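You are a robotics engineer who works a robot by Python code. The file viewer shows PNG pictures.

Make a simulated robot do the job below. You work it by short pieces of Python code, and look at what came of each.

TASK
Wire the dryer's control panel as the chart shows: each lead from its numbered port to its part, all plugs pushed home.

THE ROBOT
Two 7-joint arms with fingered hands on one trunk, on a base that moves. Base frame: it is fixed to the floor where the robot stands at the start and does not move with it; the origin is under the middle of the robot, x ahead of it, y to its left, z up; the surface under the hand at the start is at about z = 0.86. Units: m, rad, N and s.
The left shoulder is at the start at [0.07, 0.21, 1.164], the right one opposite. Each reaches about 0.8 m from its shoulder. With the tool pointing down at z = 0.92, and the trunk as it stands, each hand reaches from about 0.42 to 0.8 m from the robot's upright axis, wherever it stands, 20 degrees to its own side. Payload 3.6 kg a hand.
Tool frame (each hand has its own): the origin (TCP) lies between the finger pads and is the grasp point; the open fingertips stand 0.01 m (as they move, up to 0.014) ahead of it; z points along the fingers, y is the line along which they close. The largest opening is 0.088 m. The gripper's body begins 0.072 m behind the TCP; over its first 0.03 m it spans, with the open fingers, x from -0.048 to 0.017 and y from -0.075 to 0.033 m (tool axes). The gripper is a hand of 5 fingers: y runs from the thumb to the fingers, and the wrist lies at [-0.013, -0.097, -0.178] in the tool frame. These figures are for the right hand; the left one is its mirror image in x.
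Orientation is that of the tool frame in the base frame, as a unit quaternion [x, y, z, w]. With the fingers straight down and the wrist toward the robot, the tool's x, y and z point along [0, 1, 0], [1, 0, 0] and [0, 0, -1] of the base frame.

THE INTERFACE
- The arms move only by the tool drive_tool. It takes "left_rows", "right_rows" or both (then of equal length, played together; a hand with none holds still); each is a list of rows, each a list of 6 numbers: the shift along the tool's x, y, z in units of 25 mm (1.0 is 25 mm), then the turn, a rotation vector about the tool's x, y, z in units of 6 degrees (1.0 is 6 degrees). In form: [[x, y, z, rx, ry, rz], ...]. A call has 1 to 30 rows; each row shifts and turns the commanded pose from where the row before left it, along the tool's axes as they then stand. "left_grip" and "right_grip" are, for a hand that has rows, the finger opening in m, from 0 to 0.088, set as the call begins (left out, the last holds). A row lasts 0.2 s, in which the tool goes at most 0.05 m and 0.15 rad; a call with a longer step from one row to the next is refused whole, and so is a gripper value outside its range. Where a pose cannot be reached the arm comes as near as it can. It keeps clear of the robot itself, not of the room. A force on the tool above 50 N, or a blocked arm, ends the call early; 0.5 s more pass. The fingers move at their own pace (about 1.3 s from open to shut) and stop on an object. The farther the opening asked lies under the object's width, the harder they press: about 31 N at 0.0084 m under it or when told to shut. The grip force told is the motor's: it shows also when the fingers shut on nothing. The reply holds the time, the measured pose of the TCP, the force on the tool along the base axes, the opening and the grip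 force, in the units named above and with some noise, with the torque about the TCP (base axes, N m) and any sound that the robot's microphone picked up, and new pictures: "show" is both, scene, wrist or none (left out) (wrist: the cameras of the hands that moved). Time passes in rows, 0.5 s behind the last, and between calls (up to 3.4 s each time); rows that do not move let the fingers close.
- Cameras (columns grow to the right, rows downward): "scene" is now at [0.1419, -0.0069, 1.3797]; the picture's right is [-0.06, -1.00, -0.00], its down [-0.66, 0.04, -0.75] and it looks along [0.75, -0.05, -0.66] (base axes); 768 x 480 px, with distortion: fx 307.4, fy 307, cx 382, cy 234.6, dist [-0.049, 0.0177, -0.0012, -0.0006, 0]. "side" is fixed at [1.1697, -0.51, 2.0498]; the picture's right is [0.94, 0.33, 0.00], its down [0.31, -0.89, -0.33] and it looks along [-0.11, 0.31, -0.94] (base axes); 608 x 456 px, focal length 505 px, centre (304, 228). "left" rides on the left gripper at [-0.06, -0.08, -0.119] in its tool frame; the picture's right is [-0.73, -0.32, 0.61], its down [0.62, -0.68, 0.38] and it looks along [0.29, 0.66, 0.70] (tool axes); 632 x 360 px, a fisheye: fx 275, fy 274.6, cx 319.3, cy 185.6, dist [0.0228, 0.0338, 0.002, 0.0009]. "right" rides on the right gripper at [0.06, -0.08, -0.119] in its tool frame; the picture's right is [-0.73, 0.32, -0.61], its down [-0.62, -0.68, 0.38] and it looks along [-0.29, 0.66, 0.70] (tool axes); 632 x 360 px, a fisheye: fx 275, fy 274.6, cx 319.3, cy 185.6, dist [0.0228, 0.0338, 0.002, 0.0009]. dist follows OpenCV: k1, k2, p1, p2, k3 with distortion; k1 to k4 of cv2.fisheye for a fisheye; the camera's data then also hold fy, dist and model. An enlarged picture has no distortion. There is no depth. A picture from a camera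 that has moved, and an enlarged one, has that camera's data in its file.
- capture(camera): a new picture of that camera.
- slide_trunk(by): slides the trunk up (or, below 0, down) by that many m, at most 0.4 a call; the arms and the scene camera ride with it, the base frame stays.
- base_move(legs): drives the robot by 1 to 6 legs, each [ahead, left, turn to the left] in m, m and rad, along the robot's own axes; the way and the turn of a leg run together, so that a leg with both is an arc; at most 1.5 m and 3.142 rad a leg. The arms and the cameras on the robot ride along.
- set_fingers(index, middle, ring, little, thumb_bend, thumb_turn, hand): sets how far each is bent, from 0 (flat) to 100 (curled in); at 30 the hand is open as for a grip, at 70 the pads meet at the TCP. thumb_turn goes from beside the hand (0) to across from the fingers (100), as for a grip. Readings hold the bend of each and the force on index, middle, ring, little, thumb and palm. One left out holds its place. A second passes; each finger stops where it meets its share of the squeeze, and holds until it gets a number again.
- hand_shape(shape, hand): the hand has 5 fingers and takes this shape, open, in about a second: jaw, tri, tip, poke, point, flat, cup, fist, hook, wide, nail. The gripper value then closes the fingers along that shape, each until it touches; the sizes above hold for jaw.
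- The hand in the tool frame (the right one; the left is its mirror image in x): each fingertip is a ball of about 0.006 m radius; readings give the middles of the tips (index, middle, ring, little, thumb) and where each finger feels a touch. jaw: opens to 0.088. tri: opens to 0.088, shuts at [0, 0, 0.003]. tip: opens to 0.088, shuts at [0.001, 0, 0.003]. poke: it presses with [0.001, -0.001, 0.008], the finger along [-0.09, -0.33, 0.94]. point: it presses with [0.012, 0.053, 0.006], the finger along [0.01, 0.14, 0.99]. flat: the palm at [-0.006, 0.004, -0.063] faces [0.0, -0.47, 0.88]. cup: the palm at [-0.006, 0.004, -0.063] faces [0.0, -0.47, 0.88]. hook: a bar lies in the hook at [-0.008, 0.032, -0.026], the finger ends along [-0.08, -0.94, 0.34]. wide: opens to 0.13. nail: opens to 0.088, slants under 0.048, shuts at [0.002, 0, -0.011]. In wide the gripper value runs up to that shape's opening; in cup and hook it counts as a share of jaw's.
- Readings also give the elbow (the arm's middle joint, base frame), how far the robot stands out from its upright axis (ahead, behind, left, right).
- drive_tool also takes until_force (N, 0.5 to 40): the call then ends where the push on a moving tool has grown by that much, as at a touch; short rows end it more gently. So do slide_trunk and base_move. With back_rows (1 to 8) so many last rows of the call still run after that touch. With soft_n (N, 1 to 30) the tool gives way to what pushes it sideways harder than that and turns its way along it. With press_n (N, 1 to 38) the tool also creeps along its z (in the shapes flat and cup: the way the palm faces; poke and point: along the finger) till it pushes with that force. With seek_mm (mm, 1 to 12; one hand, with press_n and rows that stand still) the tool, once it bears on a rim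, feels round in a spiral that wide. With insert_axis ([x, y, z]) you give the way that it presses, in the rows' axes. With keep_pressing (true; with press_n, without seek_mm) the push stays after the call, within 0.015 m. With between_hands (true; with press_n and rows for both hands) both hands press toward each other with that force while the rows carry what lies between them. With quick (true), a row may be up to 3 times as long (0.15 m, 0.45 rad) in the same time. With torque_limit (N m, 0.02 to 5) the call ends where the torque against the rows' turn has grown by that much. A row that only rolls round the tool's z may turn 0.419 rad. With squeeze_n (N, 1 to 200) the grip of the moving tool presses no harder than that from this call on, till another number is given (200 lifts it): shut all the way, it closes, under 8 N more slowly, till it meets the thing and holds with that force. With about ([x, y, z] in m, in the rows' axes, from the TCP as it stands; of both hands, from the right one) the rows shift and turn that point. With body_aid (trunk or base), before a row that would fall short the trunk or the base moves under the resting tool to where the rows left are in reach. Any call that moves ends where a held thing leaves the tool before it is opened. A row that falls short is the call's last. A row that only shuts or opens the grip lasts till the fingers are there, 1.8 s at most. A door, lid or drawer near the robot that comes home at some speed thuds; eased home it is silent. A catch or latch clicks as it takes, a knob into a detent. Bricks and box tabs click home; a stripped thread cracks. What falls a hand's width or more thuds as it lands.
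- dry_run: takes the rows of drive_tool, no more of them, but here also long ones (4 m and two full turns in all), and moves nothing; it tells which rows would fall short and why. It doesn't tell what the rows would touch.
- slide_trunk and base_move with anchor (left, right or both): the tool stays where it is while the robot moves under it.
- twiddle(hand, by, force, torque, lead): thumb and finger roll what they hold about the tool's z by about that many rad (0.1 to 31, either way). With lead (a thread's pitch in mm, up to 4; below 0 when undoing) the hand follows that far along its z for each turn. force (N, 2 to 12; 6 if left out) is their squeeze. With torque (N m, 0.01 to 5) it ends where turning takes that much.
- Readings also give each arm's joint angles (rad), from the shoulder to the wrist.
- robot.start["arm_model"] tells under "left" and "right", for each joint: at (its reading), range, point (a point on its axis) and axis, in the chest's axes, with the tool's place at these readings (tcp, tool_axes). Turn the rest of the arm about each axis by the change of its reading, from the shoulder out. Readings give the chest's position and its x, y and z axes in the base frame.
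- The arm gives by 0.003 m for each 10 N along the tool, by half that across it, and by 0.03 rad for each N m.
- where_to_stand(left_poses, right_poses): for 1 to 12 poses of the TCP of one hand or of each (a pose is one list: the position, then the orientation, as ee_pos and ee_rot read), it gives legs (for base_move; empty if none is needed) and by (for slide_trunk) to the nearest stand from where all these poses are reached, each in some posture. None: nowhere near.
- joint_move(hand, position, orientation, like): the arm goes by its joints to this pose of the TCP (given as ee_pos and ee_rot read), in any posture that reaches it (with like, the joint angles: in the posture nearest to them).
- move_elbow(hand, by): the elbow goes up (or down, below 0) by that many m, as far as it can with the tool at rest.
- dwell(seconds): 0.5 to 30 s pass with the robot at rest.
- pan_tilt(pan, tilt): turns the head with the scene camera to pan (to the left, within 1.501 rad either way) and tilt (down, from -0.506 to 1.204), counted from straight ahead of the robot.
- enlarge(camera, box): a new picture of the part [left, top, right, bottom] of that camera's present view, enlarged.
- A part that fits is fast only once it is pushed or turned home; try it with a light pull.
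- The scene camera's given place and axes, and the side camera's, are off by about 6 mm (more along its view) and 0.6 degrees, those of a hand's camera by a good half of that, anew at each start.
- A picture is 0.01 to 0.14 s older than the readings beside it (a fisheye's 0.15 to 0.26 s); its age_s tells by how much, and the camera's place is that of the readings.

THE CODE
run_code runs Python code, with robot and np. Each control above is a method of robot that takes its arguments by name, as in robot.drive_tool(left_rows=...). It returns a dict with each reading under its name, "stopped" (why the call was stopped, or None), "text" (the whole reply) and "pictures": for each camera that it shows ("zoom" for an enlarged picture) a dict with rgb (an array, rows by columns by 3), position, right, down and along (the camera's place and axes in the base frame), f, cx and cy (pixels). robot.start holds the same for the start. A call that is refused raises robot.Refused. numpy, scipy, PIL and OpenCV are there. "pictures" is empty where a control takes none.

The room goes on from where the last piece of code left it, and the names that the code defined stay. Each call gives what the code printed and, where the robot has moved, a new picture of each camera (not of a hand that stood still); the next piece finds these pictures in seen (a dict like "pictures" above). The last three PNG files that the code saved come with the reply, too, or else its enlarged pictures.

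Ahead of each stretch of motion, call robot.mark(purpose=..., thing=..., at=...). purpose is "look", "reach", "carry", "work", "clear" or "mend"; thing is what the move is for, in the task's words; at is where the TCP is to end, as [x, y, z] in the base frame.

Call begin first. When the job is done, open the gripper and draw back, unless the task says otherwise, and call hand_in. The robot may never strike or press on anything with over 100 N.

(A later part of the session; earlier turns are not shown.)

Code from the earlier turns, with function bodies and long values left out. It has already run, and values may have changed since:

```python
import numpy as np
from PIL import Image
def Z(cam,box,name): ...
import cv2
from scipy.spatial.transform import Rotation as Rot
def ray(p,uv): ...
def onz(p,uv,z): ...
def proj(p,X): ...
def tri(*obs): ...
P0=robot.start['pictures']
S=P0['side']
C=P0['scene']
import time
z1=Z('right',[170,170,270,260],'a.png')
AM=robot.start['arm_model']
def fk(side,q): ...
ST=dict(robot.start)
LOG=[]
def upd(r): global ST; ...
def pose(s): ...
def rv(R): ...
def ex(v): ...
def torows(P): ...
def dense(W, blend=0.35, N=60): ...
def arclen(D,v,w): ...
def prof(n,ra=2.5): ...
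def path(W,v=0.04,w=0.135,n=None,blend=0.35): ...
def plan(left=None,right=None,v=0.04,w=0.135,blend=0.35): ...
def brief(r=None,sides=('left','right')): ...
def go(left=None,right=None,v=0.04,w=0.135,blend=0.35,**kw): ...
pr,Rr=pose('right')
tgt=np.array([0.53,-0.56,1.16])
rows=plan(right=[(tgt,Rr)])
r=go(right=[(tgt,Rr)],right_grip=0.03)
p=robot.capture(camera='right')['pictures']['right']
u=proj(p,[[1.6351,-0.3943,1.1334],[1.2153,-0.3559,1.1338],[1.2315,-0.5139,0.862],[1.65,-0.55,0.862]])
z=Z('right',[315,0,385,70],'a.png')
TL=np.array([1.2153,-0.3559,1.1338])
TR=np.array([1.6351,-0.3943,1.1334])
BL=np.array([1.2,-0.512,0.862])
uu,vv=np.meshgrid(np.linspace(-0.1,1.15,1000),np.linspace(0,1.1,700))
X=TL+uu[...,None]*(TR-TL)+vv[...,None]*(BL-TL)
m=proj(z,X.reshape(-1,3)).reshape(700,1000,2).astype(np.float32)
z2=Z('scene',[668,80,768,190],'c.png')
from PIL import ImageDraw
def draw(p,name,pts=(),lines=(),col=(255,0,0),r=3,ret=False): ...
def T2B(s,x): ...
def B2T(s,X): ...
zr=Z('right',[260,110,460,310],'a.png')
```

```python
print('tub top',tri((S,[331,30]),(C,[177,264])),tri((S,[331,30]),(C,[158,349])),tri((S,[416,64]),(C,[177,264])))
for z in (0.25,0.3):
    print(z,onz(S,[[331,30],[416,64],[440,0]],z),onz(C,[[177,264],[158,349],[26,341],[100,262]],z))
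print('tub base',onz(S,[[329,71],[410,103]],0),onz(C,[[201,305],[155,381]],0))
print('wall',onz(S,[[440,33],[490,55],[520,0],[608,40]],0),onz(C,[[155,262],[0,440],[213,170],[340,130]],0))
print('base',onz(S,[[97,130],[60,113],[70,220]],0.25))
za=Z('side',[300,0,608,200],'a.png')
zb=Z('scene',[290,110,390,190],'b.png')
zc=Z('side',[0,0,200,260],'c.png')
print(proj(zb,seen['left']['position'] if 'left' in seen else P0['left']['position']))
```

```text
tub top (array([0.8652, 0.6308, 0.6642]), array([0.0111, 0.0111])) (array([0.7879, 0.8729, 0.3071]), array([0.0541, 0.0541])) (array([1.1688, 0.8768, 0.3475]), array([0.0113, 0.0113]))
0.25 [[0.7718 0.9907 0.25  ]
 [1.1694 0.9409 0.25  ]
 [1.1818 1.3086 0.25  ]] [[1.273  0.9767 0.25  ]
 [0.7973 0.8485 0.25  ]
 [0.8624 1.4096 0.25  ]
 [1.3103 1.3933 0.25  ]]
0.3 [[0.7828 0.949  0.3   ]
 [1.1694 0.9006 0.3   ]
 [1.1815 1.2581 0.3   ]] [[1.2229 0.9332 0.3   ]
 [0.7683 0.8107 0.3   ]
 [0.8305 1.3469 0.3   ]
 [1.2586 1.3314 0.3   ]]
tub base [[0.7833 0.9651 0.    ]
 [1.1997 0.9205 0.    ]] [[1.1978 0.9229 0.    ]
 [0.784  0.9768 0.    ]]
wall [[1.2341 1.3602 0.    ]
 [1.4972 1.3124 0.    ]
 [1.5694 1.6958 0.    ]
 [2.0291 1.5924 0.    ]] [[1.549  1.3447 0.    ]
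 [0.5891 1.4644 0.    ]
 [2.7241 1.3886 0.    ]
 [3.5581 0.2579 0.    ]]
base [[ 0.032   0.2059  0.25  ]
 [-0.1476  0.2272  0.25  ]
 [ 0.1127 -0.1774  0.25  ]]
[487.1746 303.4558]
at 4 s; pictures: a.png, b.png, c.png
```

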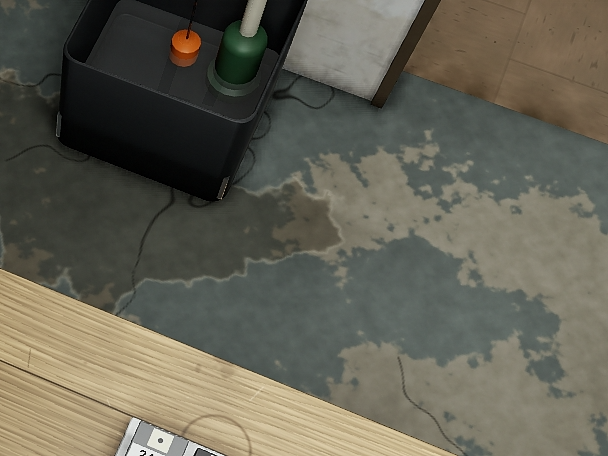

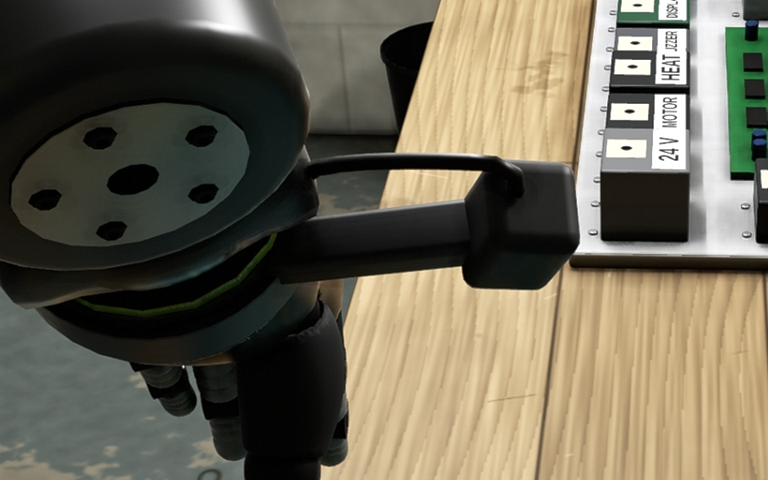

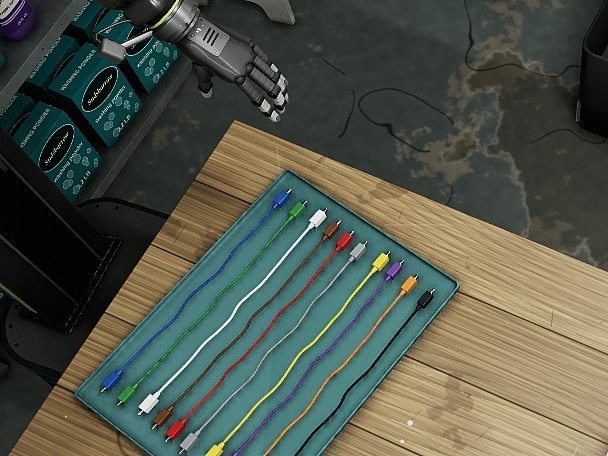

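```python
for z in (0,0.1,0.2,0.3): print(z,onz(zc,[[295,20],[262,0],[75,195],[190,65]],z).round(3).tolist())
robot.mark(purpose='look',thing='way to the control panel',at=ST['right_ee_pos'])
r=upd(robot.pan_tilt(pan=1.0,tilt=0.9))
CL=r['pictures']['scene'];print({a:(b if a!='rgb' else b.shape) for a,b in CL.items()})
```

```text
0 [[-0.098, 1.038, 0.0], [-0.219, 1.073, 0.0], [-0.412, 0.312, 0.0], [-0.312, 0.795, 0.0]]
0.1 [[-0.036, 0.962, 0.1], [-0.151, 0.995, 0.1], [-0.334, 0.272, 0.1], [-0.24, 0.731, 0.1]]
0.2 [[0.026, 0.887, 0.2], [-0.083, 0.918, 0.2], [-0.257, 0.232, 0.2], [-0.168, 0.668, 0.2]]
0.3 [[0.088, 0.811, 0.3], [-0.015, 0.841, 0.3], [-0.18, 0.192, 0.3], [-0.096, 0.604, 0.3]]
{'position': array([0.0966, 0.0648, 1.3642]), 'right': array([ 0.8408, -0.5413, -0.003 ]), 'down': array([-0.4255, -0.6575, -0.6218]), 'along': array([ 0.3346,  0.5241, -0.7832]), 'f': 307.4, 'cx': 382.0, 'cy': 234.6, 'fy': 307.0, 'dist': array([-0.049 ,  0.0177, -0.0012, -0.0006,  0.    ]), 'model': 'radial', 'age_s': 0.038, 'rgb': (480, 768, 3)}
at 6 s; pictures: scene, side
```

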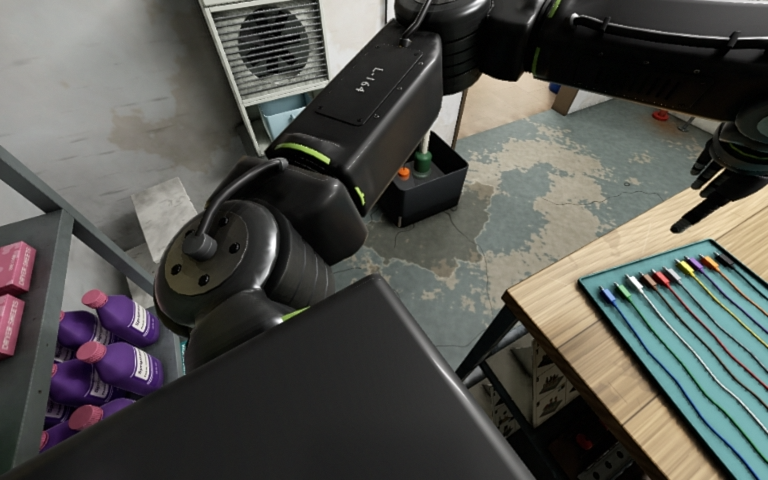

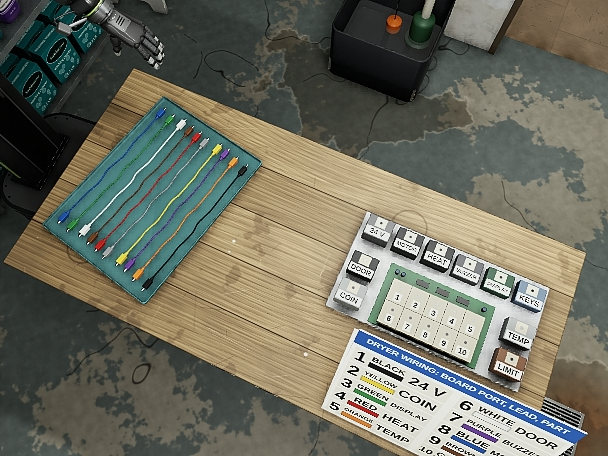

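```python
for z in (0.3,0.6,0.8,0.9): print(z,onz(CL,[[62,210],[165,295],[40,440],[150,335]],z).round(3).tolist())
for z in (0,0.2,0.3): print(z,onz(CL,[[178,178],[131,197],[197,212],[252,156],[384,215],[400,227]],z).round(3).tolist())
from scipy.optimize import least_squares
def Ry(a): return ex([0,a,0])
def Rz(a): return ex([0,0,a])
def Rx(a): return ex([a,0,0])
SG={'right':1,'left':-1}
A=np.radians(40)
UP=np.array([0,0,1.])
def R_pick(s,hd,a=None):
    a=A if a is None else a
    th=np.pi/2-a;d=np.array([np.cos(hd),np.sin(hd),0])
    z=np.sin(th)*d-np.cos(th)*UP;x=SG[s]*(-np.cos(th)*d-np.sin(th)*UP)
    return np.c_[x,np.cross(z,x),z]
def R_ins(s,yaw,a=None):
    a=A if a is None else a
    y=np.array([np.cos(yaw),np.sin(yaw),0]);z=-UP
    return np.c_[np.cross(y,z),y,z]@Ry(SG[s]*a)
def fkf(side,q):
    m=AM[side];R=np.eye(3);t=np.zeros(3);pts=[];axs=[]
    for i in range(7):
        a=_AX[side][i];p=_PT[side][i]
        pts.append(R@p+t);axs.append(R@a)
        Ri=cv2.Rodrigues(a*(q[i]-m['at'][i]))[0]
        t=R@(p-Ri@p)+t;R=R@Ri
    return R@np.array(m['tcp'])+t,R@np.array(m['tool_axes']).T,np.array(pts),np.array(axs)
_AX={s:[np.array(a)/np.linalg.norm(a) for a in AM[s]['axis']] for s in SG}
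_PT={s:[np.array(a) for a in AM[s]['point']] for s in SG}
def ik(s,p,R,base,cz,q0,it=60,k0=0.15):
    Rb=Rz(base[2]);pl=Rb.T@(np.array(p)-[base[0],base[1],cz]);Rl=Rb.T@R
    rg=np.array(AM[s]['range']);mid=rg.mean(1);hw=(rg[:,1]-rg[:,0])/2
    q=np.array(q0,float)
    for i in range(it):
        t,Rq,pts,axs=fkf(s,q)
        e=np.r_[pl-t,0.3*cv2.Rodrigues(Rl@Rq.T)[0].ravel()]
        J=np.r_[np.cross(axs,t-pts).T,0.3*axs.T]
        Ji=J.T@np.linalg.inv(J@J.T+1e-4*np.eye(6))
        g=-((q-mid)/hw)**5*(k0 if i<it-8 else 0)
        dq=Ji@e+(np.eye(7)-Ji@J)@g
        dq*=min(1,0.3/max(np.abs(dq).max(),1e-9))
        q=np.clip(q+dq,rg[:,0],rg[:,1])
    t,Rq,pts,axs=fkf(s,q)
    err=np.linalg.norm(np.r_[pl-t,0.3*cv2.Rodrigues(Rl@Rq.T)[0].ravel()])
    return q,err,np.minimum(q-rg[:,0],rg[:,1]-q).min(),pts@Rb.T+[base[0],base[1],cz]
cols=['blue','green','white','brown','red','grey','yellow','purple','orange','black']
zt=Z('side',[30,85,280,315],'c.png')
Lp=[[315,55],[333,69],[356,78],[371,92],[387,104],[401,115],[426,127],[442,137],[459,153],[477,170]]
Rp=[[122,262],[141,277],[165,288],[180,303],[196,316],[210,331],[238,344],[253,356],[271,375],[289,394]]
PL={'left':dict(zip(cols,onz(zt,Lp,0.872))),'right':dict(zip(cols,onz(zt,Rp,0.872)))}
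for c in cols:
    d=PL['left'][c]-PL['right'][c];print(c,PL['left'][c],PL['right'][c],np.linalg.norm(d).round(3),np.degrees(np.arctan2(d[1],d[0])).round(1))
```

```text
0.3 [[-0.682, 1.756, 0.3], [-0.323, 0.983, 0.3], [-0.716, 0.671, 0.3], [-0.397, 0.841, 0.3]]
0.6 [[-0.463, 1.279, 0.6], [-0.205, 0.724, 0.6], [-0.487, 0.5, 0.6], [-0.258, 0.622, 0.6]]
0.8 [[-0.316, 0.961, 0.8], [-0.126, 0.551, 0.8], [-0.334, 0.386, 0.8], [-0.165, 0.476, 0.8]]
0.9 [[-0.243, 0.802, 0.9], [-0.086, 0.465, 0.9], [-0.258, 0.329, 0.9], [-0.119, 0.403, 0.9]]
0 [[-0.219, 2.144, 0.0], [-0.516, 2.119, 0.0], [-0.177, 1.741, 0.0], [0.284, 2.096, 0.0], [0.77, 1.097, 0.0], [0.797, 0.968, 0.0]]
0.2 [[-0.173, 1.839, 0.2], [-0.426, 1.818, 0.2], [-0.137, 1.496, 0.2], [0.257, 1.798, 0.2], [0.672, 0.946, 0.2], [0.694, 0.836, 0.2]]
0.3 [[-0.15, 1.687, 0.3], [-0.381, 1.668, 0.3], [-0.117, 1.373, 0.3], [0.243, 1.649, 0.3], [0.622, 0.87, 0.3], [0.643, 0.77, 0.3]]
blue [0.5623 0.0621 0.872 ] [ 0.4584 -0.2912  0.872 ] 0.368 73.6
green [0.5943 0.0502 0.872 ] [ 0.4904 -0.3012  0.872 ] 0.366 73.5
white [0.6291 0.0477 0.872 ] [ 0.5255 -0.3044  0.872 ] 0.367 73.6
brown [0.6567 0.0347 0.872 ] [ 0.5521 -0.3159  0.872 ] 0.366 73.4
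red [0.684 0.025 0.872] [ 0.5785 -0.3246  0.872 ] 0.365 73.2
grey [0.7081 0.016  0.872 ] [ 0.6035 -0.3363  0.872 ] 0.367 73.5
yellow [0.7462 0.0104 0.872 ] [ 0.6432 -0.3399  0.872 ] 0.365 73.6
purple [0.7717 0.0037 0.872 ] [ 0.6671 -0.3476  0.872 ] 0.367 73.4
orange [ 0.8015 -0.0107  0.872 ] [ 0.698 -0.362  0.872] 0.366 73.6
black [ 0.8327 -0.0257  0.872 ] [ 0.7285 -0.3761  0.872 ] 0.366 73.5
at 6 s; pictures: c.png
```

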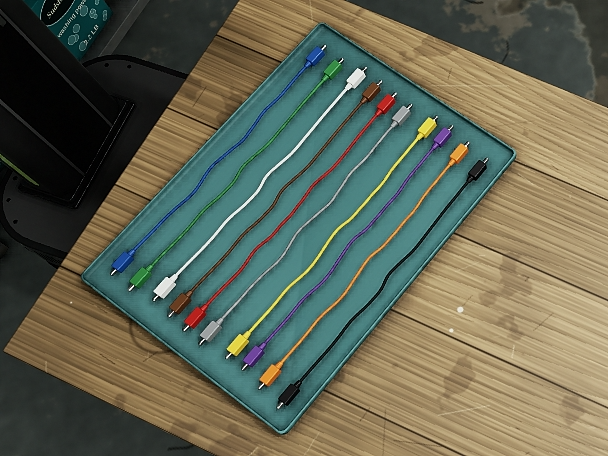

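```python
HD={'left':np.radians(73.5),'right':np.radians(-106.5)}
rng=np.random.default_rng(0)
def bestik(s,p,R,base,cz,n=4):
    rg=np.array(AM[s]['range']);out=[]
    seeds=[[0.3,0.6,0,1.6,0,0,0],[0.3,1.2,0,1.6,1,0,0],[1.2,0.8,-1.0,1.5,1,-1,1],[0.5,0.3,0,1.5,-1,0,1],[0,0.5,0.5,1.5,2,0,-1]]
    for q0 in seeds[:n+1]:
        q,e,m,pts=ik(s,p,R,base,cz,q0,it=50)
        out.append((m if e<2e-3 else -e*10,q,pts))
    return max(out,key=lambda x:x[0])
t0=time.time()
for base in [(0.0,0.0,0),(0.08,0.05,-16),(0.12,0.2,-30),(0.2,0.36,-45),(0.3,0.48,-55)]:
  for cz in (1.165,1.27):
    b=(base[0],base[1],np.radians(base[2]));row=[]
    for s in SG:
        for c in('blue','red','black'):
            m,q,pts=bestik(s,PL[s][c],R_pick(s,HD[s]),b,cz)
            row.append('%s %s %.2f(ez %.2f)'%(s[0],c[:3],m,pts[3][2]))
    print(base,cz,' | '.join(row))
print(time.time()-t0)
```

```text
(0.0, 0.0, 0) 1.165 r blu 0.05(ez 0.88) | r red 0.14(ez 0.92) | r bla -0.26(ez 1.09) | l blu 0.06(ez 0.90) | l red 0.15(ez 1.04) | l bla -1.33(ez 1.09)
(0.0, 0.0, 0) 1.27 r blu 0.16(ez 0.97) | r red 0.25(ez 1.01) | r bla -0.62(ez 1.11) | l blu 0.19(ez 1.00) | l red -0.35(ez 1.14) | l bla -1.60(ez 1.15)
(0.08, 0.05, -16) 1.165 r blu 0.08(ez 0.87) | r red 0.11(ez 0.90) | r bla -0.11(ez 1.09) | l blu 0.01(ez 0.89) | l red 0.04(ez 0.92) | l bla -0.34(ez 1.09)
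(0.08, 0.05, -16) 1.27 r blu 0.21(ez 0.97) | r red 0.24(ez 1.00) | r bla -0.48(ez 1.11) | l blu 0.13(ez 0.98) | l red 0.16(ez 1.02) | l bla -0.69(ez 1.14)
(0.12, 0.2, -30) 1.165 r blu 0.18(ez 0.87) | r red 0.23(ez 0.93) | r bla -0.57(ez 1.06) | l blu -0.17(ez 1.25) | l red -0.07(ez 1.19) | l bla -0.50(ez 1.08)
(0.12, 0.2, -30) 1.27 r blu 0.36(ez 0.97) | r red 0.43(ez 1.03) | r bla -0.84(ez 1.15) | l blu -0.27(ez 0.99) | l red 0.03(ez 1.05) | l bla -0.79(ez 1.15)
(0.2, 0.36, -45) 1.165 r blu 0.32(ez 1.06) | r red 0.55(ez 1.06) | r bla -1.11(ez 1.08) | l blu -0.75(ez 1.21) | l red -0.83(ez 1.15) | l bla -0.68(ez 1.11)
(0.2, 0.36, -45) 1.27 r blu 0.61(ez 1.01) | r red -0.07(ez 1.13) | r bla -1.57(ez 1.17) | l blu -0.90(ez 1.20) | l red -0.33(ez 1.15) | l bla -0.95(ez 1.15)
(0.3, 0.48, -55) 1.165 r blu 0.75(ez 1.06) | r red -0.21(ez 1.07) | r bla -1.46(ez 1.10) | l blu -1.77(ez 1.10) | l red -1.22(ez 1.08) | l bla -1.01(ez 1.06)
(0.3, 0.48, -55) 1.27 r blu 0.76(ez 1.08) | r red -0.59(ez 1.12) | r bla -1.80(ez 1.15) | l blu -1.51(ez 1.12) | l red -0.99(ez 1.16) | l bla -1.22(ez 1.17)
6.396965265274048
at 6 s; pictures: none, as the robot has not moved
```

```python
def scan(s,p,R,base,cz,n=14):
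    rg=np.array(AM[s]['range']);out=[]
    for i in range(n):
        q0=rg[:,0]+rng.random(7)*(rg[:,1]-rg[:,0]);q0[3]=1.5;q0[:3]=[rng.uniform(-0.5,2),rng.uniform(0,2),rng.uniform(-1.5,1.5)]
        q,e,m,pts=ik(s,p,R,base,cz,q0,it=40,k0=0.02)
        if e<1e-3: out.append((pts[3][2],m,q,pts[3]))
    for o in sorted(out,key=lambda x:x[0]): print('   elbow',o[3].round(2),'m %.2f'%o[1],o[2].round(2))
for s in SG:
    print(s,'pick blue');scan(s,PL[s]['blue'],R_pick(s,HD[s]),(0,0,0),1.25)
b=(1.44,0.43,np.radians(-95.3))
print('ins');scan('right',[1.34,-0.25,0.92],R_ins('right',b[2]),b,1.25)
for s in SG:
    rows=plan(**{s:[(PL[s]['blue']+[0,0,0.06],R_pick(s,HD[s])),(PL[s]['blue'],R_pick(s,HD[s]))]})
    print(len(rows[s+'_rows']),robot.dry_run(**rows)['text'])
```

```text
right pick blue
   elbow [ 0.12 -0.18  0.95] m 0.00 [ 0.06 -0.08 -0.14  1.76 -1.02 -1.41  0.05]
   elbow [ 0.12 -0.17  0.95] m 0.02 [ 0.06 -0.11 -0.12  1.76 -1.04 -1.39  0.04]
   elbow [ 0.11 -0.17  0.95] m 0.03 [ 0.06 -0.12 -0.11  1.76 -1.05 -1.38  0.03]
   elbow [ 0.11 -0.11  0.96] m 0.07 [ 0.05 -0.33  0.08  1.76 -1.2  -1.18 -0.07]
left pick blue
   elbow [0.17 0.09 0.99] m 0.02 [ 0.26 -0.38 -0.34  1.32 -1.12 -1.1  -0.03]
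   elbow [0.22 0.17 0.99] m 0.00 [ 0.47 -0.06 -0.81  1.32 -0.7  -1.41  0.22]
ins
   elbow [1.21 0.15 1.05] m 0.41 [ 0.76  0.   -0.21  0.92  0.69 -0.91  0.24]
   elbow [1.27 0.15 1.06] m 0.17 [ 0.77 -0.23  0.29  0.92  0.35 -1.03 -0.02]
   elbow [1.17 0.14 1.06] m 0.27 [ 0.83  0.16 -0.58  0.92 -2.2   0.78 -2.74]
   elbow [1.29 0.14 1.07] m 0.05 [ 0.83 -0.35  0.58  0.92  0.16 -1.07 -0.17]
   elbow [1.15 0.14 1.08] m 0.66 [ 0.91  0.26 -0.86  0.92  1.12 -0.66  0.51]
   elbow [1.12 0.11 1.16] m 0.47 [ 1.25  0.36 -1.7   0.92 -1.38  0.31 -2.54]
   elbow [1.13 0.1  1.18] m 0.24 [ 1.38  0.32 -2.    0.92 -0.9   0.19 -2.76]
   elbow [1.13 0.09 1.2 ] m 0.11 [ 1.45  0.29 -2.17  0.92  2.75 -0.14  0.02]
   elbow [1.15 0.09 1.21] m 0.14 [ 1.51  0.23 -2.37  0.92 -2.73 -0.14 -0.62]
   elbow [1.15 0.09 1.21] m 0.16 [ 1.51  0.23 -2.37  0.92 -2.7  -0.14 -0.64]
   elbow [1.29 0.08 1.23] m 0.00 [ 1.57 -0.35  2.57  0.92 -1.   -0.74 -1.03]
13 right hand would fall short: row 10, 11 (row 10: joint 2, 6 at its end (1 is at the shoulder); short by 0.034 m and 0.087 rad; the last pose is in reach with the trunk moved by 0.1 m; with body_aid the robot looks for a place from which the rows are in reach)
right fingertips at the last pose, as now bent (base frame): [[0.481, -0.299, 0.871], [0.466, -0.265, 0.904], [0.462, -0.268, 0.919], [0.461, -0.27, 0.93], [0.44, -0.287, 0.871]]
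11 every row is in reach
left fingertips at the last pose, as now bent (base frame): [[0.607, 0.047, 0.867], [0.611, 0.056, 0.877], [0.613, 0.062, 0.89], [0.61, 0.059, 0.91], [0.513, 0.077, 0.872]]
at 6 s; pictures: scene, side
```

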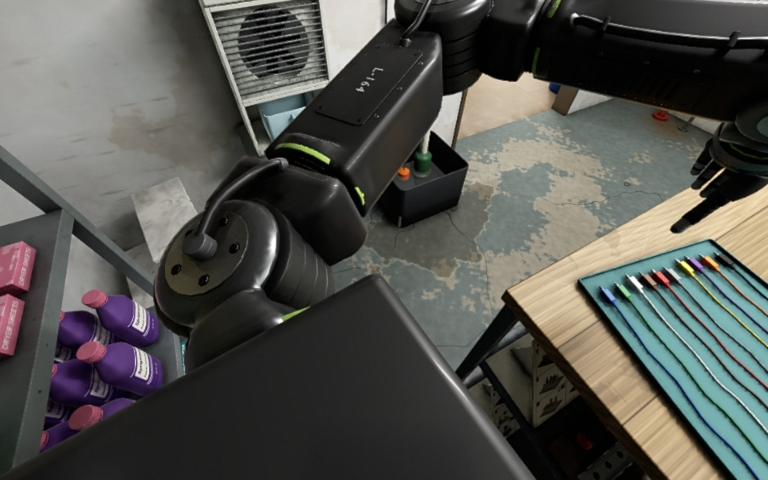

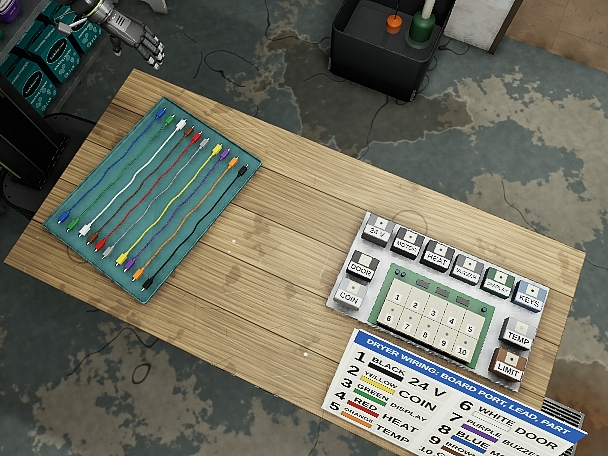

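```python
for n,a,b in [('itip',(452,330),(170,303)),('DIP',(441,296),(188,252)),('PIP',(461,236),(246,188)),('ttip',(555,390),(88,455)),('IP',(604,353),(104,462))]:
    X,res=tri((z2,a),(zr,b));print(n,B2T('right',X),res)
def onx(p,uv,s,x):
    pp,R=pose(s);o=(np.array(p['position'])-pp)@R;d=ray(p,uv)[0]@R
    return o+d*(x-o[0])/d[0]
for n,a,x in [('itip',(452,330),0),('DIP',(441,296),0.008),('PIP',(461,236),0.011),('MCP',(565,140),0.01),('ttip',(555,390),0),('IP',(604,353),0.009),('tMCP',(710,270),0),('mDIP',(567,277),0.001),('mtip',(632,248),-0.0066)]:
    print(n,onx(z2,a,'right',x))
print('rim',tri((z1,[222,628]),(C,[548,332])))
za=Z('right',[0,170,100,270],'a.png')
zb=Z('side',[130,85,230,160],'b.png')
print(onz(zb,[[205,75]],0.872))
```

```text
itip [ 0.0066  0.0177 -0.0029] [0.0033 0.0033]
DIP [ 0.0117  0.0244 -0.0124] [0.004 0.004]
PIP [ 0.0144  0.0297 -0.0318] [0.0045 0.0045]
ttip [ 0.0089 -0.0226 -0.0027] [0.0011 0.0011]
IP [ 0.0139 -0.0303 -0.0205] [0.0012 0.0012]
itip [ 0.      0.0263 -0.0013]
DIP [ 0.008   0.0314 -0.0125]
PIP [ 0.011   0.0366 -0.0331]
MCP [ 0.01    0.028  -0.0696]
ttip [ 0.     -0.0154  0.0008]
IP [ 0.009  -0.0256 -0.0186]
tMCP [ 0.     -0.0275 -0.0479]
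mDIP [ 0.001   0.0051 -0.0312]
mtip [-0.0066 -0.0002 -0.0435]
rim (array([ 0.4352, -0.3421,  0.86  ]), array([0.0013, 0.0013]))
[0.5503 0.1089 0.872 ]
at 6 s; pictures: a.png, b.png
```

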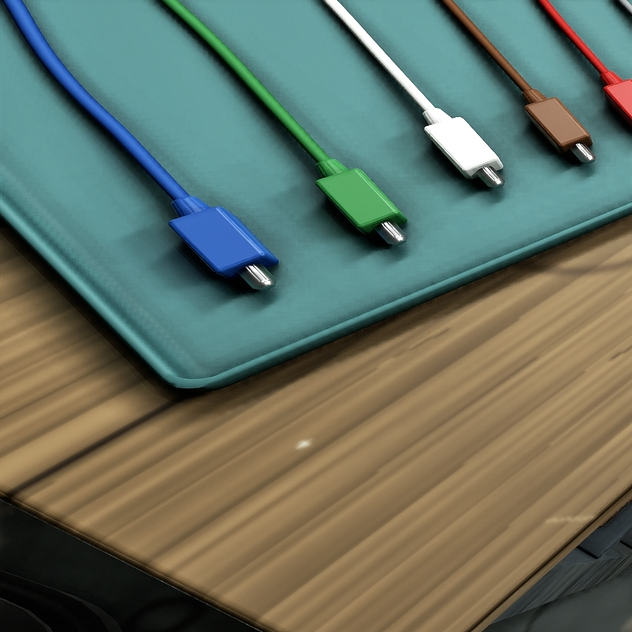

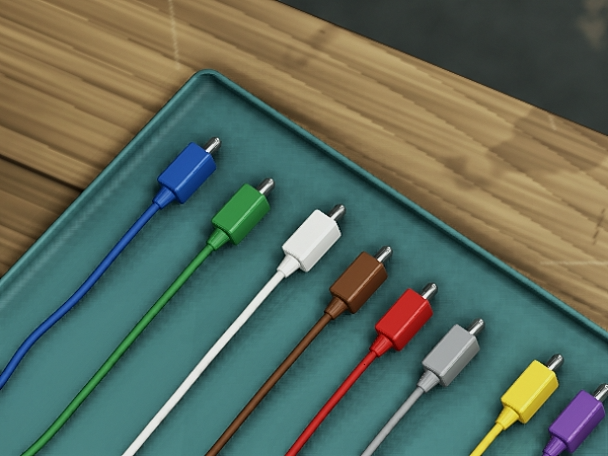

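```python
zsA=Z('side',[345,205,445,305],'a.png');zsB=Z('side',[445,245,555,385],'b.png');zsC=Z('side',[375,270,485,365],'c.png')
def qpick(s,c,b,cz):
    q,e,m,pts=ik(s,PL[s][c],R_pick(s,HD[s]),b,cz,[0.3,-0.1,-0.2,1.4,-1,-1.1,0],it=45)
    return (m if e<2e-3 else -10*e),q,pts
for c in('white','grey','black'):
  for base in [(0,0,0),(0.05,-0.02,-16),(0.1,0.0,-16),(0.1,0.05,-20),(0.1,-0.1,-8)]:
    b=(base[0],base[1],np.radians(base[2]))
    print(c,base,' | '.join('%.2f: '%cz+' '.join('%.2f(%.1f)'%(lambda o:(o[0],o[1][3]))(qpick(s,c,b,cz)) for s in SG) for cz in(1.2,1.26,1.32,1.38)))
```

```text
white (0, 0, 0) 1.20: 0.12(1.6) 0.13(1.1) | 1.26: 0.18(1.5) 0.17(0.8) | 1.32: 0.24(1.2) 0.05(0.3) | 1.38: 0.30(0.9) -0.40(0.1)
white (0.05, -0.02, -16) 1.20: 0.06(1.6) 0.14(1.7) | 1.26: 0.12(1.4) 0.21(1.5) | 1.32: 0.17(1.2) 0.28(1.3) | 1.38: 0.21(0.8) 0.35(1.0)
white (0.1, 0.0, -16) 1.20: 0.08(1.8) 0.10(1.8) | 1.26: 0.15(1.6) 0.17(1.7) | 1.32: 0.21(1.4) 0.23(1.5) | 1.38: 0.26(1.2) 0.29(1.2)
white (0.1, 0.05, -20) 1.20: 0.12(1.7) 0.07(1.7) | 1.26: 0.20(1.6) 0.13(1.6) | 1.32: 0.26(1.4) 0.18(1.4) | 1.38: 0.32(1.1) 0.24(1.1)
white (0.1, -0.1, -8) 1.20: -0.07(1.8) 0.18(1.9) | 1.26: 0.04(1.6) 0.26(1.7) | 1.32: 0.10(1.4) 0.34(1.5) | 1.38: 0.14(1.2) 0.42(1.3)
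grey (0, 0, 0) 1.20: 0.20(1.2) -0.57(0.1) | 1.26: 0.26(1.0) -0.67(0.1) | 1.32: 0.33(0.7) -0.92(0.0) | 1.38: -0.19(0.0) -1.33(0.0)
grey (0.05, -0.02, -16) 1.20: 0.10(1.1) 0.17(1.3) | 1.26: 0.17(0.9) 0.25(1.1) | 1.32: 0.19(0.6) 0.31(0.8) | 1.38: -0.26(0.2) -0.14(0.4)
grey (0.1, 0.0, -16) 1.20: 0.11(1.4) 0.12(1.4) | 1.26: 0.18(1.3) 0.18(1.3) | 1.32: 0.24(1.0) 0.25(1.0) | 1.38: 0.26(0.7) 0.26(0.6)
grey (0.1, 0.05, -20) 1.20: 0.16(1.4) 0.09(1.4) | 1.26: 0.23(1.2) 0.15(1.2) | 1.32: 0.30(0.9) 0.21(0.9) | 1.38: 0.26(0.4) 0.18(0.4)
grey (0.1, -0.1, -8) 1.20: 0.02(1.5) 0.19(1.5) | 1.26: 0.08(1.3) 0.27(1.4) | 1.32: 0.13(1.1) 0.35(1.2) | 1.38: 0.18(0.8) 0.36(0.8)
black (0, 0, 0) 1.20: -0.43(0.0) -1.72(0.0) | 1.26: -0.68(0.0) -1.97(0.0) | 1.32: -1.00(0.0) -2.28(0.0) | 1.38: -1.37(0.0) -2.64(0.0)
black (0.05, -0.02, -16) 1.20: -0.54(0.1) -0.40(0.1) | 1.26: -0.81(0.0) -0.70(0.0) | 1.32: -1.12(0.0) -1.04(0.0) | 1.38: -1.49(0.0) -1.43(0.0)
black (0.1, 0.0, -16) 1.20: 0.18(0.2) -0.04(0.1) | 1.26: -0.24(0.2) -0.29(0.1) | 1.32: -0.62(0.0) -0.67(0.0) | 1.38: -1.03(0.0) -1.07(0.0)
black (0.1, 0.05, -20) 1.20: -0.20(0.1) -0.20(0.0) | 1.26: -0.47(0.1) -0.43(0.1) | 1.32: -0.85(0.0) -0.78(0.0) | 1.38: -1.26(0.0) -1.16(0.0)
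black (0.1, -0.1, -8) 1.20: 0.13(0.7) 0.25(0.6) | 1.26: -0.02(0.2) -0.18(0.3) | 1.32: -0.34(0.1) -0.52(0.1) | 1.38: -0.75(0.0) -1.00(0.0)
at 6 s; pictures: a.png, b.png, c.png
```

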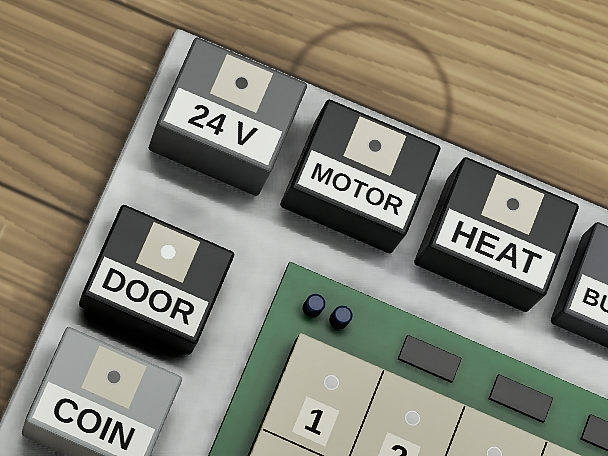

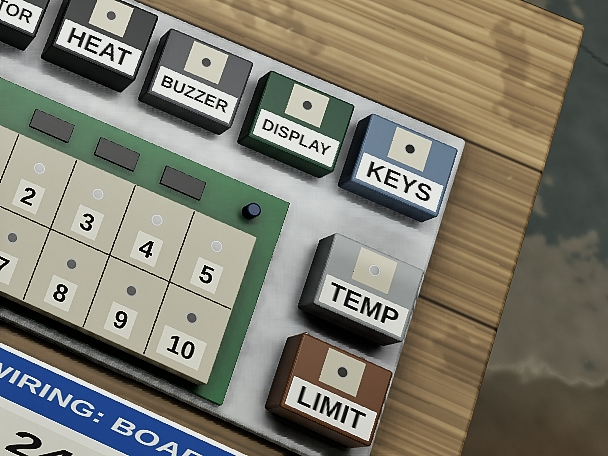

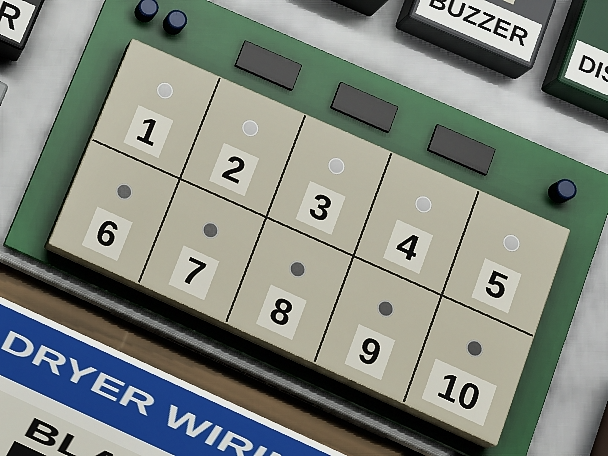

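```python
def blob(p,uv,r=14):
    g=p['rgb'].astype(float).mean(2);u,v=uv
    for it in range(3):
        yy,xx=np.mgrid[int(v)-r:int(v)+r+1,int(u)-r:int(u)+r+1]
        w=g[yy,xx];d=np.hypot(xx-u,yy-v);c=p['rgb'][yy,xx].astype(float)
        bg=np.median(c[(d>r-3)&(d<=r)],axis=0);df=np.linalg.norm(c-bg,axis=2)
        m=(df>0.45*np.percentile(df[d<4],50))&(d<r-2)
        u,v=xx[m].mean(),yy[m].mean()
    return np.array([u,v])
SOBS={}
for n,p,uv in [('24V',zsA,(241,83)),('MOTOR',zsA,(375,145)),('HEAT',zsA,(513,204)),('DOOR',zsA,(168,252)),('COIN',zsA,(113,377)),('BUZZER',zsB,(206,62)),('DISPLAY',zsB,(307,105)),('KEYS',zsB,(410,149)),('TEMP',zsB,(374,270)),('LIMIT',zsB,(342,372)),
  (1,zsC,(165,90)),(2,zsC,(250,128)),(3,zsC,(336,166)),(4,zsC,(423,204)),(5,zsC,(511,243)),(6,zsC,(124,191)),(7,zsC,(210,230)),(8,zsC,(297,269)),(9,zsC,(385,308)),(10,zsC,(474,348))]:
    b=blob(p,uv,12);SOBS[n]=(p,b);print(n,uv,b,onz(p,b,0.905 if isinstance(n,int) else 0.918))
def dvec(h): return np.array([np.cos(h),np.sin(h),0])
def grasp_pose(s,center,hd,back=0.003,zc=None):
    R=R_pick(s,hd);c=np.array(center,float)-back*dvec(hd)
    if zc is not None: c[2]=zc
    return c-R@np.array([0,0,0.003]),R
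G={s:grasp_pose(s,PL[s]['white'],HD[s],zc=0.87) for s in SG}
robot.mark(purpose='reach',thing='white lead',at=G['right'][0].tolist())
r=upd(robot.pan_tilt(pan=0.0,tilt=0.87))
r=upd(robot.slide_trunk(by=0.095))
r=upd(robot.hand_shape(shape='tip',hand='left'))
brief(r)
H={s:[(G[s][0]+[0,0,0.12],G[s][1]),(G[s][0]+[0,0,0.035],G[s][1])] for s in SG}
rows=plan(**H);print(len(rows['left_rows']),robot.dry_run(**rows)['text'])
rows=plan(**{s:H[s]+[G[s]] for s in SG});print(len(rows['left_rows']),robot.dry_run(**rows)['text'])
```

```text
24V (241, 83) [241.2193  82.6491] [ 1.2091 -0.0638  0.918 ]
MOTOR (375, 145) [374.5214 145.2991] [ 1.284  -0.0742  0.918 ]
HEAT (513, 204) [512.5167 203.6333] [ 1.3591 -0.0814  0.918 ]
DOOR (168, 252) [167.5057 251.5517] [ 1.1994 -0.164   0.918 ]
COIN (113, 377) [113.368 376.504] [ 1.1927 -0.235   0.918 ]
BUZZER (206, 62) [205.9016  61.9508] [ 1.4314 -0.093   0.918 ]
DISPLAY (307, 105) [306.9016 104.9508] [ 1.5058 -0.1003  0.918 ]
KEYS (410, 149) [409.5 148.5] [ 1.5799 -0.1074  0.918 ]
TEMP (374, 270) [375.3722 267.7   ] [ 1.5735 -0.1971  0.918 ]
LIMIT (342, 372) [341.9867 371.6533] [ 1.5658 -0.2727  0.918 ]
1 (165, 90) [164.4138  90.1034] [ 1.2977 -0.1983  0.905 ]
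2 (250, 128) [249.7457 127.75  ] [ 1.3411 -0.2025  0.905 ]
3 (336, 166) [335.8589 165.4979] [ 1.3844 -0.2067  0.905 ]
4 (423, 204) [422.9915 203.8761] [ 1.4278 -0.2108  0.905 ]
5 (511, 243) [510.9484 242.6349] [ 1.4712 -0.2151  0.905 ]
6 (124, 191) [123.7817 191.1901] [ 1.2926 -0.2516  0.905 ]
7 (210, 230) [210.     229.8503] [ 1.336  -0.2558  0.905 ]
8 (297, 269) [297.053  268.7285] [ 1.3793 -0.26    0.905 ]
9 (385, 308) [385.2013 308.2857] [ 1.4227 -0.2642  0.905 ]
10 (474, 348) [474.1635 347.9119] [ 1.466  -0.2683  0.905 ]
left pos [0.5659 0.0616 1.18  ] F [-0.3, -0.1, 0.1] open 0.0882 grip 0.0 ff [0.1, 0.0, 0.0, 0.0, 0.0, 0.0] q [1.845, 0.524, -1.606, 1.745, 1.21, -1.414, 1.255]
right pos [ 0.5296 -0.5613  1.2546] F [-0.2, -0.4, 0.2] open 0.0297 grip 0.1 ff [0.0, 0.0, 0.0, 0.0, 0.0, 0.1] q [-0.422, 2.039, 0.408, 1.117, 2.14, -1.077, -0.267]
t 10.2 base [0.0025, 0.0016, -0.001] chest [0.0031, -0.0012, 1.2603]
14 right hand would fall short: row 10, 11, 12, 13, 14 (row 10: joint 1, 2, 6 at its end (1 is at the shoulder); short by 0.014 m and 0.035 rad; another posture of the arm reaches the last pose; with body_aid the robot looks for a place from which the rows are in reach)
left fingertips at the last pose, as now bent (base frame): [[0.673, 0.03, 0.906], [0.617, 0.022, 0.937], [0.615, 0.027, 0.951], [0.615, 0.029, 0.961], [0.578, 0.058, 0.907]]
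right fingertips at the last pose, as now bent (base frame): [[0.546, -0.307, 0.905], [0.531, -0.273, 0.938], [0.528, -0.276, 0.953], [0.526, -0.278, 0.964], [0.505, -0.295, 0.905]]
15 right hand would fall short: row 10, 11, 12, 13, 14, 15 (row 10: joint 1, 2, 6 at its end (1 is at the shoulder); short by 0.011 m and 0.035 rad; another posture of the arm reaches the last pose; with body_aid the robot looks for a place from which the rows are in reach)
left fingertips at the last pose, as now bent (base frame): [[0.673, 0.03, 0.871], [0.617, 0.022, 0.902], [0.615, 0.027, 0.916], [0.615, 0.03, 0.927], [0.578, 0.058, 0.872]]
right fingertips at the last pose, as now bent (base frame): [[0.546, -0.307, 0.87], [0.531, -0.273, 0.903], [0.527, -0.276, 0.918], [0.526, -0.278, 0.929], [0.505, -0.295, 0.87]]
at 10 s; pictures: scene, right, left, side
```

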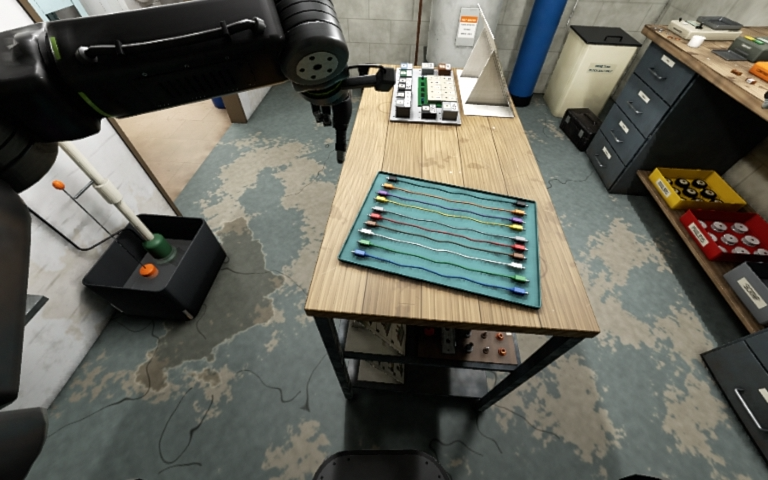

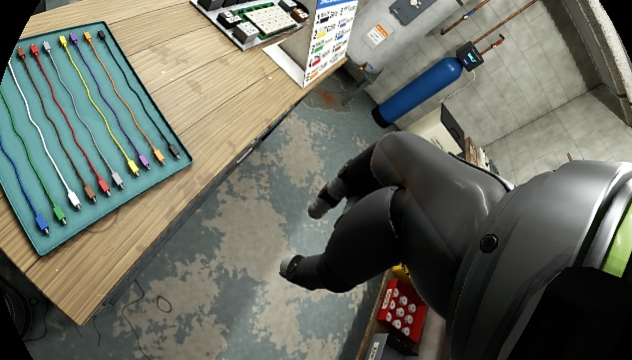

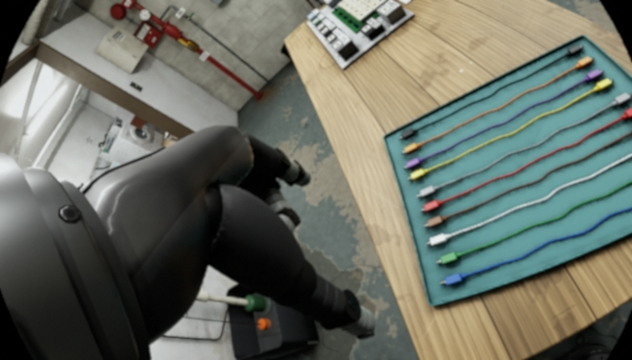

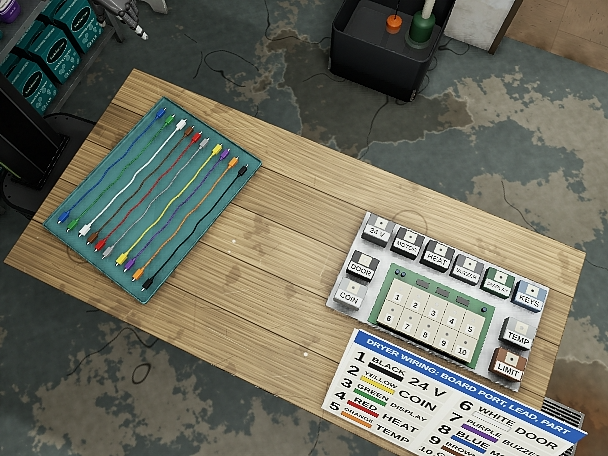

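```python
def curbase(): return ST['robot x, y, heading'],ST['chest position'][2]
b,cz=curbase()
QH={}
for s in SG:
    q,e,m,pts=ik(s,G[s][0]+[0,0,0.07],G[s][1],b,cz,[0.3,-0.1,-0.2,1.4,-1,-1.1,0],it=80)
    QH[s]=q;print(s,q.round(2),e,m,pts[3],pts[5])
    q0=np.array(ST[s+'_joint angles'])
    for t in np.linspace(0,1,7):
        p,R,pts,ax=fkf(s,q0+(q-q0)*t);print('   ',(p+[0,0,cz]).round(2),'elbow',(pts[3]+[0,0,cz]).round(2),'wr',(pts[5]+[0,0,cz]).round(2))
```

```text
right [ 0.31 -0.27  0.08  1.65 -1.13 -1.3  -0.17] 2.603703785810335e-16 0.11001109943801723 [ 0.1891 -0.1286  0.9879] [ 0.4705 -0.149   1.066 ]
    [ 0.52 -0.56  1.26] elbow [ 0.15 -0.48  1.39] wr [ 0.43 -0.57  1.44]
    [ 0.44 -0.66  1.12] elbow [ 0.1  -0.51  1.29] wr [ 0.37 -0.64  1.31]
    [ 0.39 -0.68  0.98] elbow [ 0.08 -0.5   1.17] wr [ 0.34 -0.63  1.17]
    [ 0.38 -0.63  0.87] elbow [ 0.09 -0.45  1.07] wr [ 0.36 -0.56  1.06]
    [ 0.43 -0.54  0.82] elbow [ 0.11 -0.36  1.  ] wr [ 0.4  -0.44  0.99]
    [ 0.49 -0.42  0.84] elbow [ 0.15 -0.25  0.97] wr [ 0.44 -0.29  1.  ]
    [ 0.52 -0.3   0.94] elbow [ 0.19 -0.13  0.99] wr [ 0.47 -0.15  1.07]
left [ 0.63 -0.27 -0.57  1.1  -0.8  -1.31  0.07] 1.3092278833360675e-16 0.09993288890726171 [0.2613 0.1167 1.0388] [ 0.4983 -0.0528  1.0659]
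    [0.56 0.06 1.18] elbow [0.34 0.34 1.34] wr [0.46 0.08 1.36]
    [0.6  0.02 1.18] elbow [0.36 0.3  1.29] wr [0.48 0.04 1.34]
    [ 0.64 -0.01  1.17] elbow [0.37 0.26 1.23] wr [0.49 0.01 1.3 ]
    [ 0.67 -0.02  1.14] elbow [0.36 0.23 1.17] wr [ 0.5  -0.01  1.26]
    [ 0.68 -0.01  1.1 ] elbow [0.34 0.19 1.12] wr [ 0.51 -0.03  1.21]
    [0.67 0.02 1.03] elbow [0.3  0.15 1.07] wr [ 0.51 -0.04  1.14]
    [0.63 0.04 0.94] elbow [0.26 0.12 1.04] wr [ 0.5  -0.05  1.07]
at 10 s; pictures: none, as the robot has not moved
```

```python
def quat(R): return Rot.from_matrix(R).as_quat().tolist()
for s in ('right','left'):
    p=G[s][0]+[-0.02,0,0.19];R=R_pick(s,HD[s],np.radians(62))
    q,e,m,pts=ik(s,p,R,b,cz,QH[s],it=60);print(q.round(2),e,m)
    robot.mark(purpose='reach',thing='white lead',at=G[s][0].tolist())
    try:
        r=upd(robot.joint_move(hand=s,position=p.tolist(),orientation=quat(R),like=q.tolist()));brief(r,[s])
    except robot.Refused as e: print('refused',e);break
H={s:[(G[s][0]+[0,0,0.07],G[s][1]),(G[s][0]+[0,0,0.03],G[s][1])] for s in SG}
rows=plan(**{s:H[s]+[G[s]] for s in SG});print(len(rows['left_rows']),robot.dry_run(**rows)['text'])
```

```text
[ 0.58 -0.4   0.35  2.03 -0.96 -1.41 -0.62] 0.07760402323726893 0.0
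right pos [ 0.5069 -0.2996  1.0625] F [-0.2, -0.5, 0.6] open 0.0298 grip 0.1 ff [0.0, 0.1, 0.0, 0.1, 0.0, 0.0] q [-0.911, 2.457, 0.616, 2.04, 1.084, -1.314, 1.494]
t 13.1 base [0.0025, 0.0016, -0.001] chest [0.0043, 0.0003, 1.2589]
[ 0.66 -0.4  -0.18  1.52 -0.68 -1.41 -0.34] 0.057535234558223174 0.0
left pos [0.6078 0.0434 1.0621] F [0.1, 0.0, -0.1] open 0.0882 grip 0.0 ff [0.1, 0.0, 0.0, 0.0, 0.0, 0.0] q [1.792, 0.229, -1.965, 1.538, 0.979, -1.286, 1.033]
t 15.1 base [0.0025, 0.0016, -0.001] chest [0.0041, -0.0012, 1.2576]
8 right hand would fall short: row 3, 4, 5, 6, 7, 8 (row 3: joint 1, 2, 6 at its end (1 is at the shoulder); short by 0.012 m and 0.035 rad; another posture of the arm reaches the last pose; with body_aid the robot looks for a place from which the rows are in reach)
left fingertips at the last pose, as now bent (base frame): [[0.675, 0.029, 0.87], [0.618, 0.019, 0.903], [0.616, 0.023, 0.917], [0.615, 0.025, 0.929], [0.58, 0.057, 0.871]]
right fingertips at the last pose, as now bent (base frame): [[0.547, -0.307, 0.87], [0.532, -0.273, 0.903], [0.528, -0.275, 0.918], [0.526, -0.277, 0.929], [0.506, -0.294, 0.87]]
at 15 s; pictures: scene, right, left, side
```

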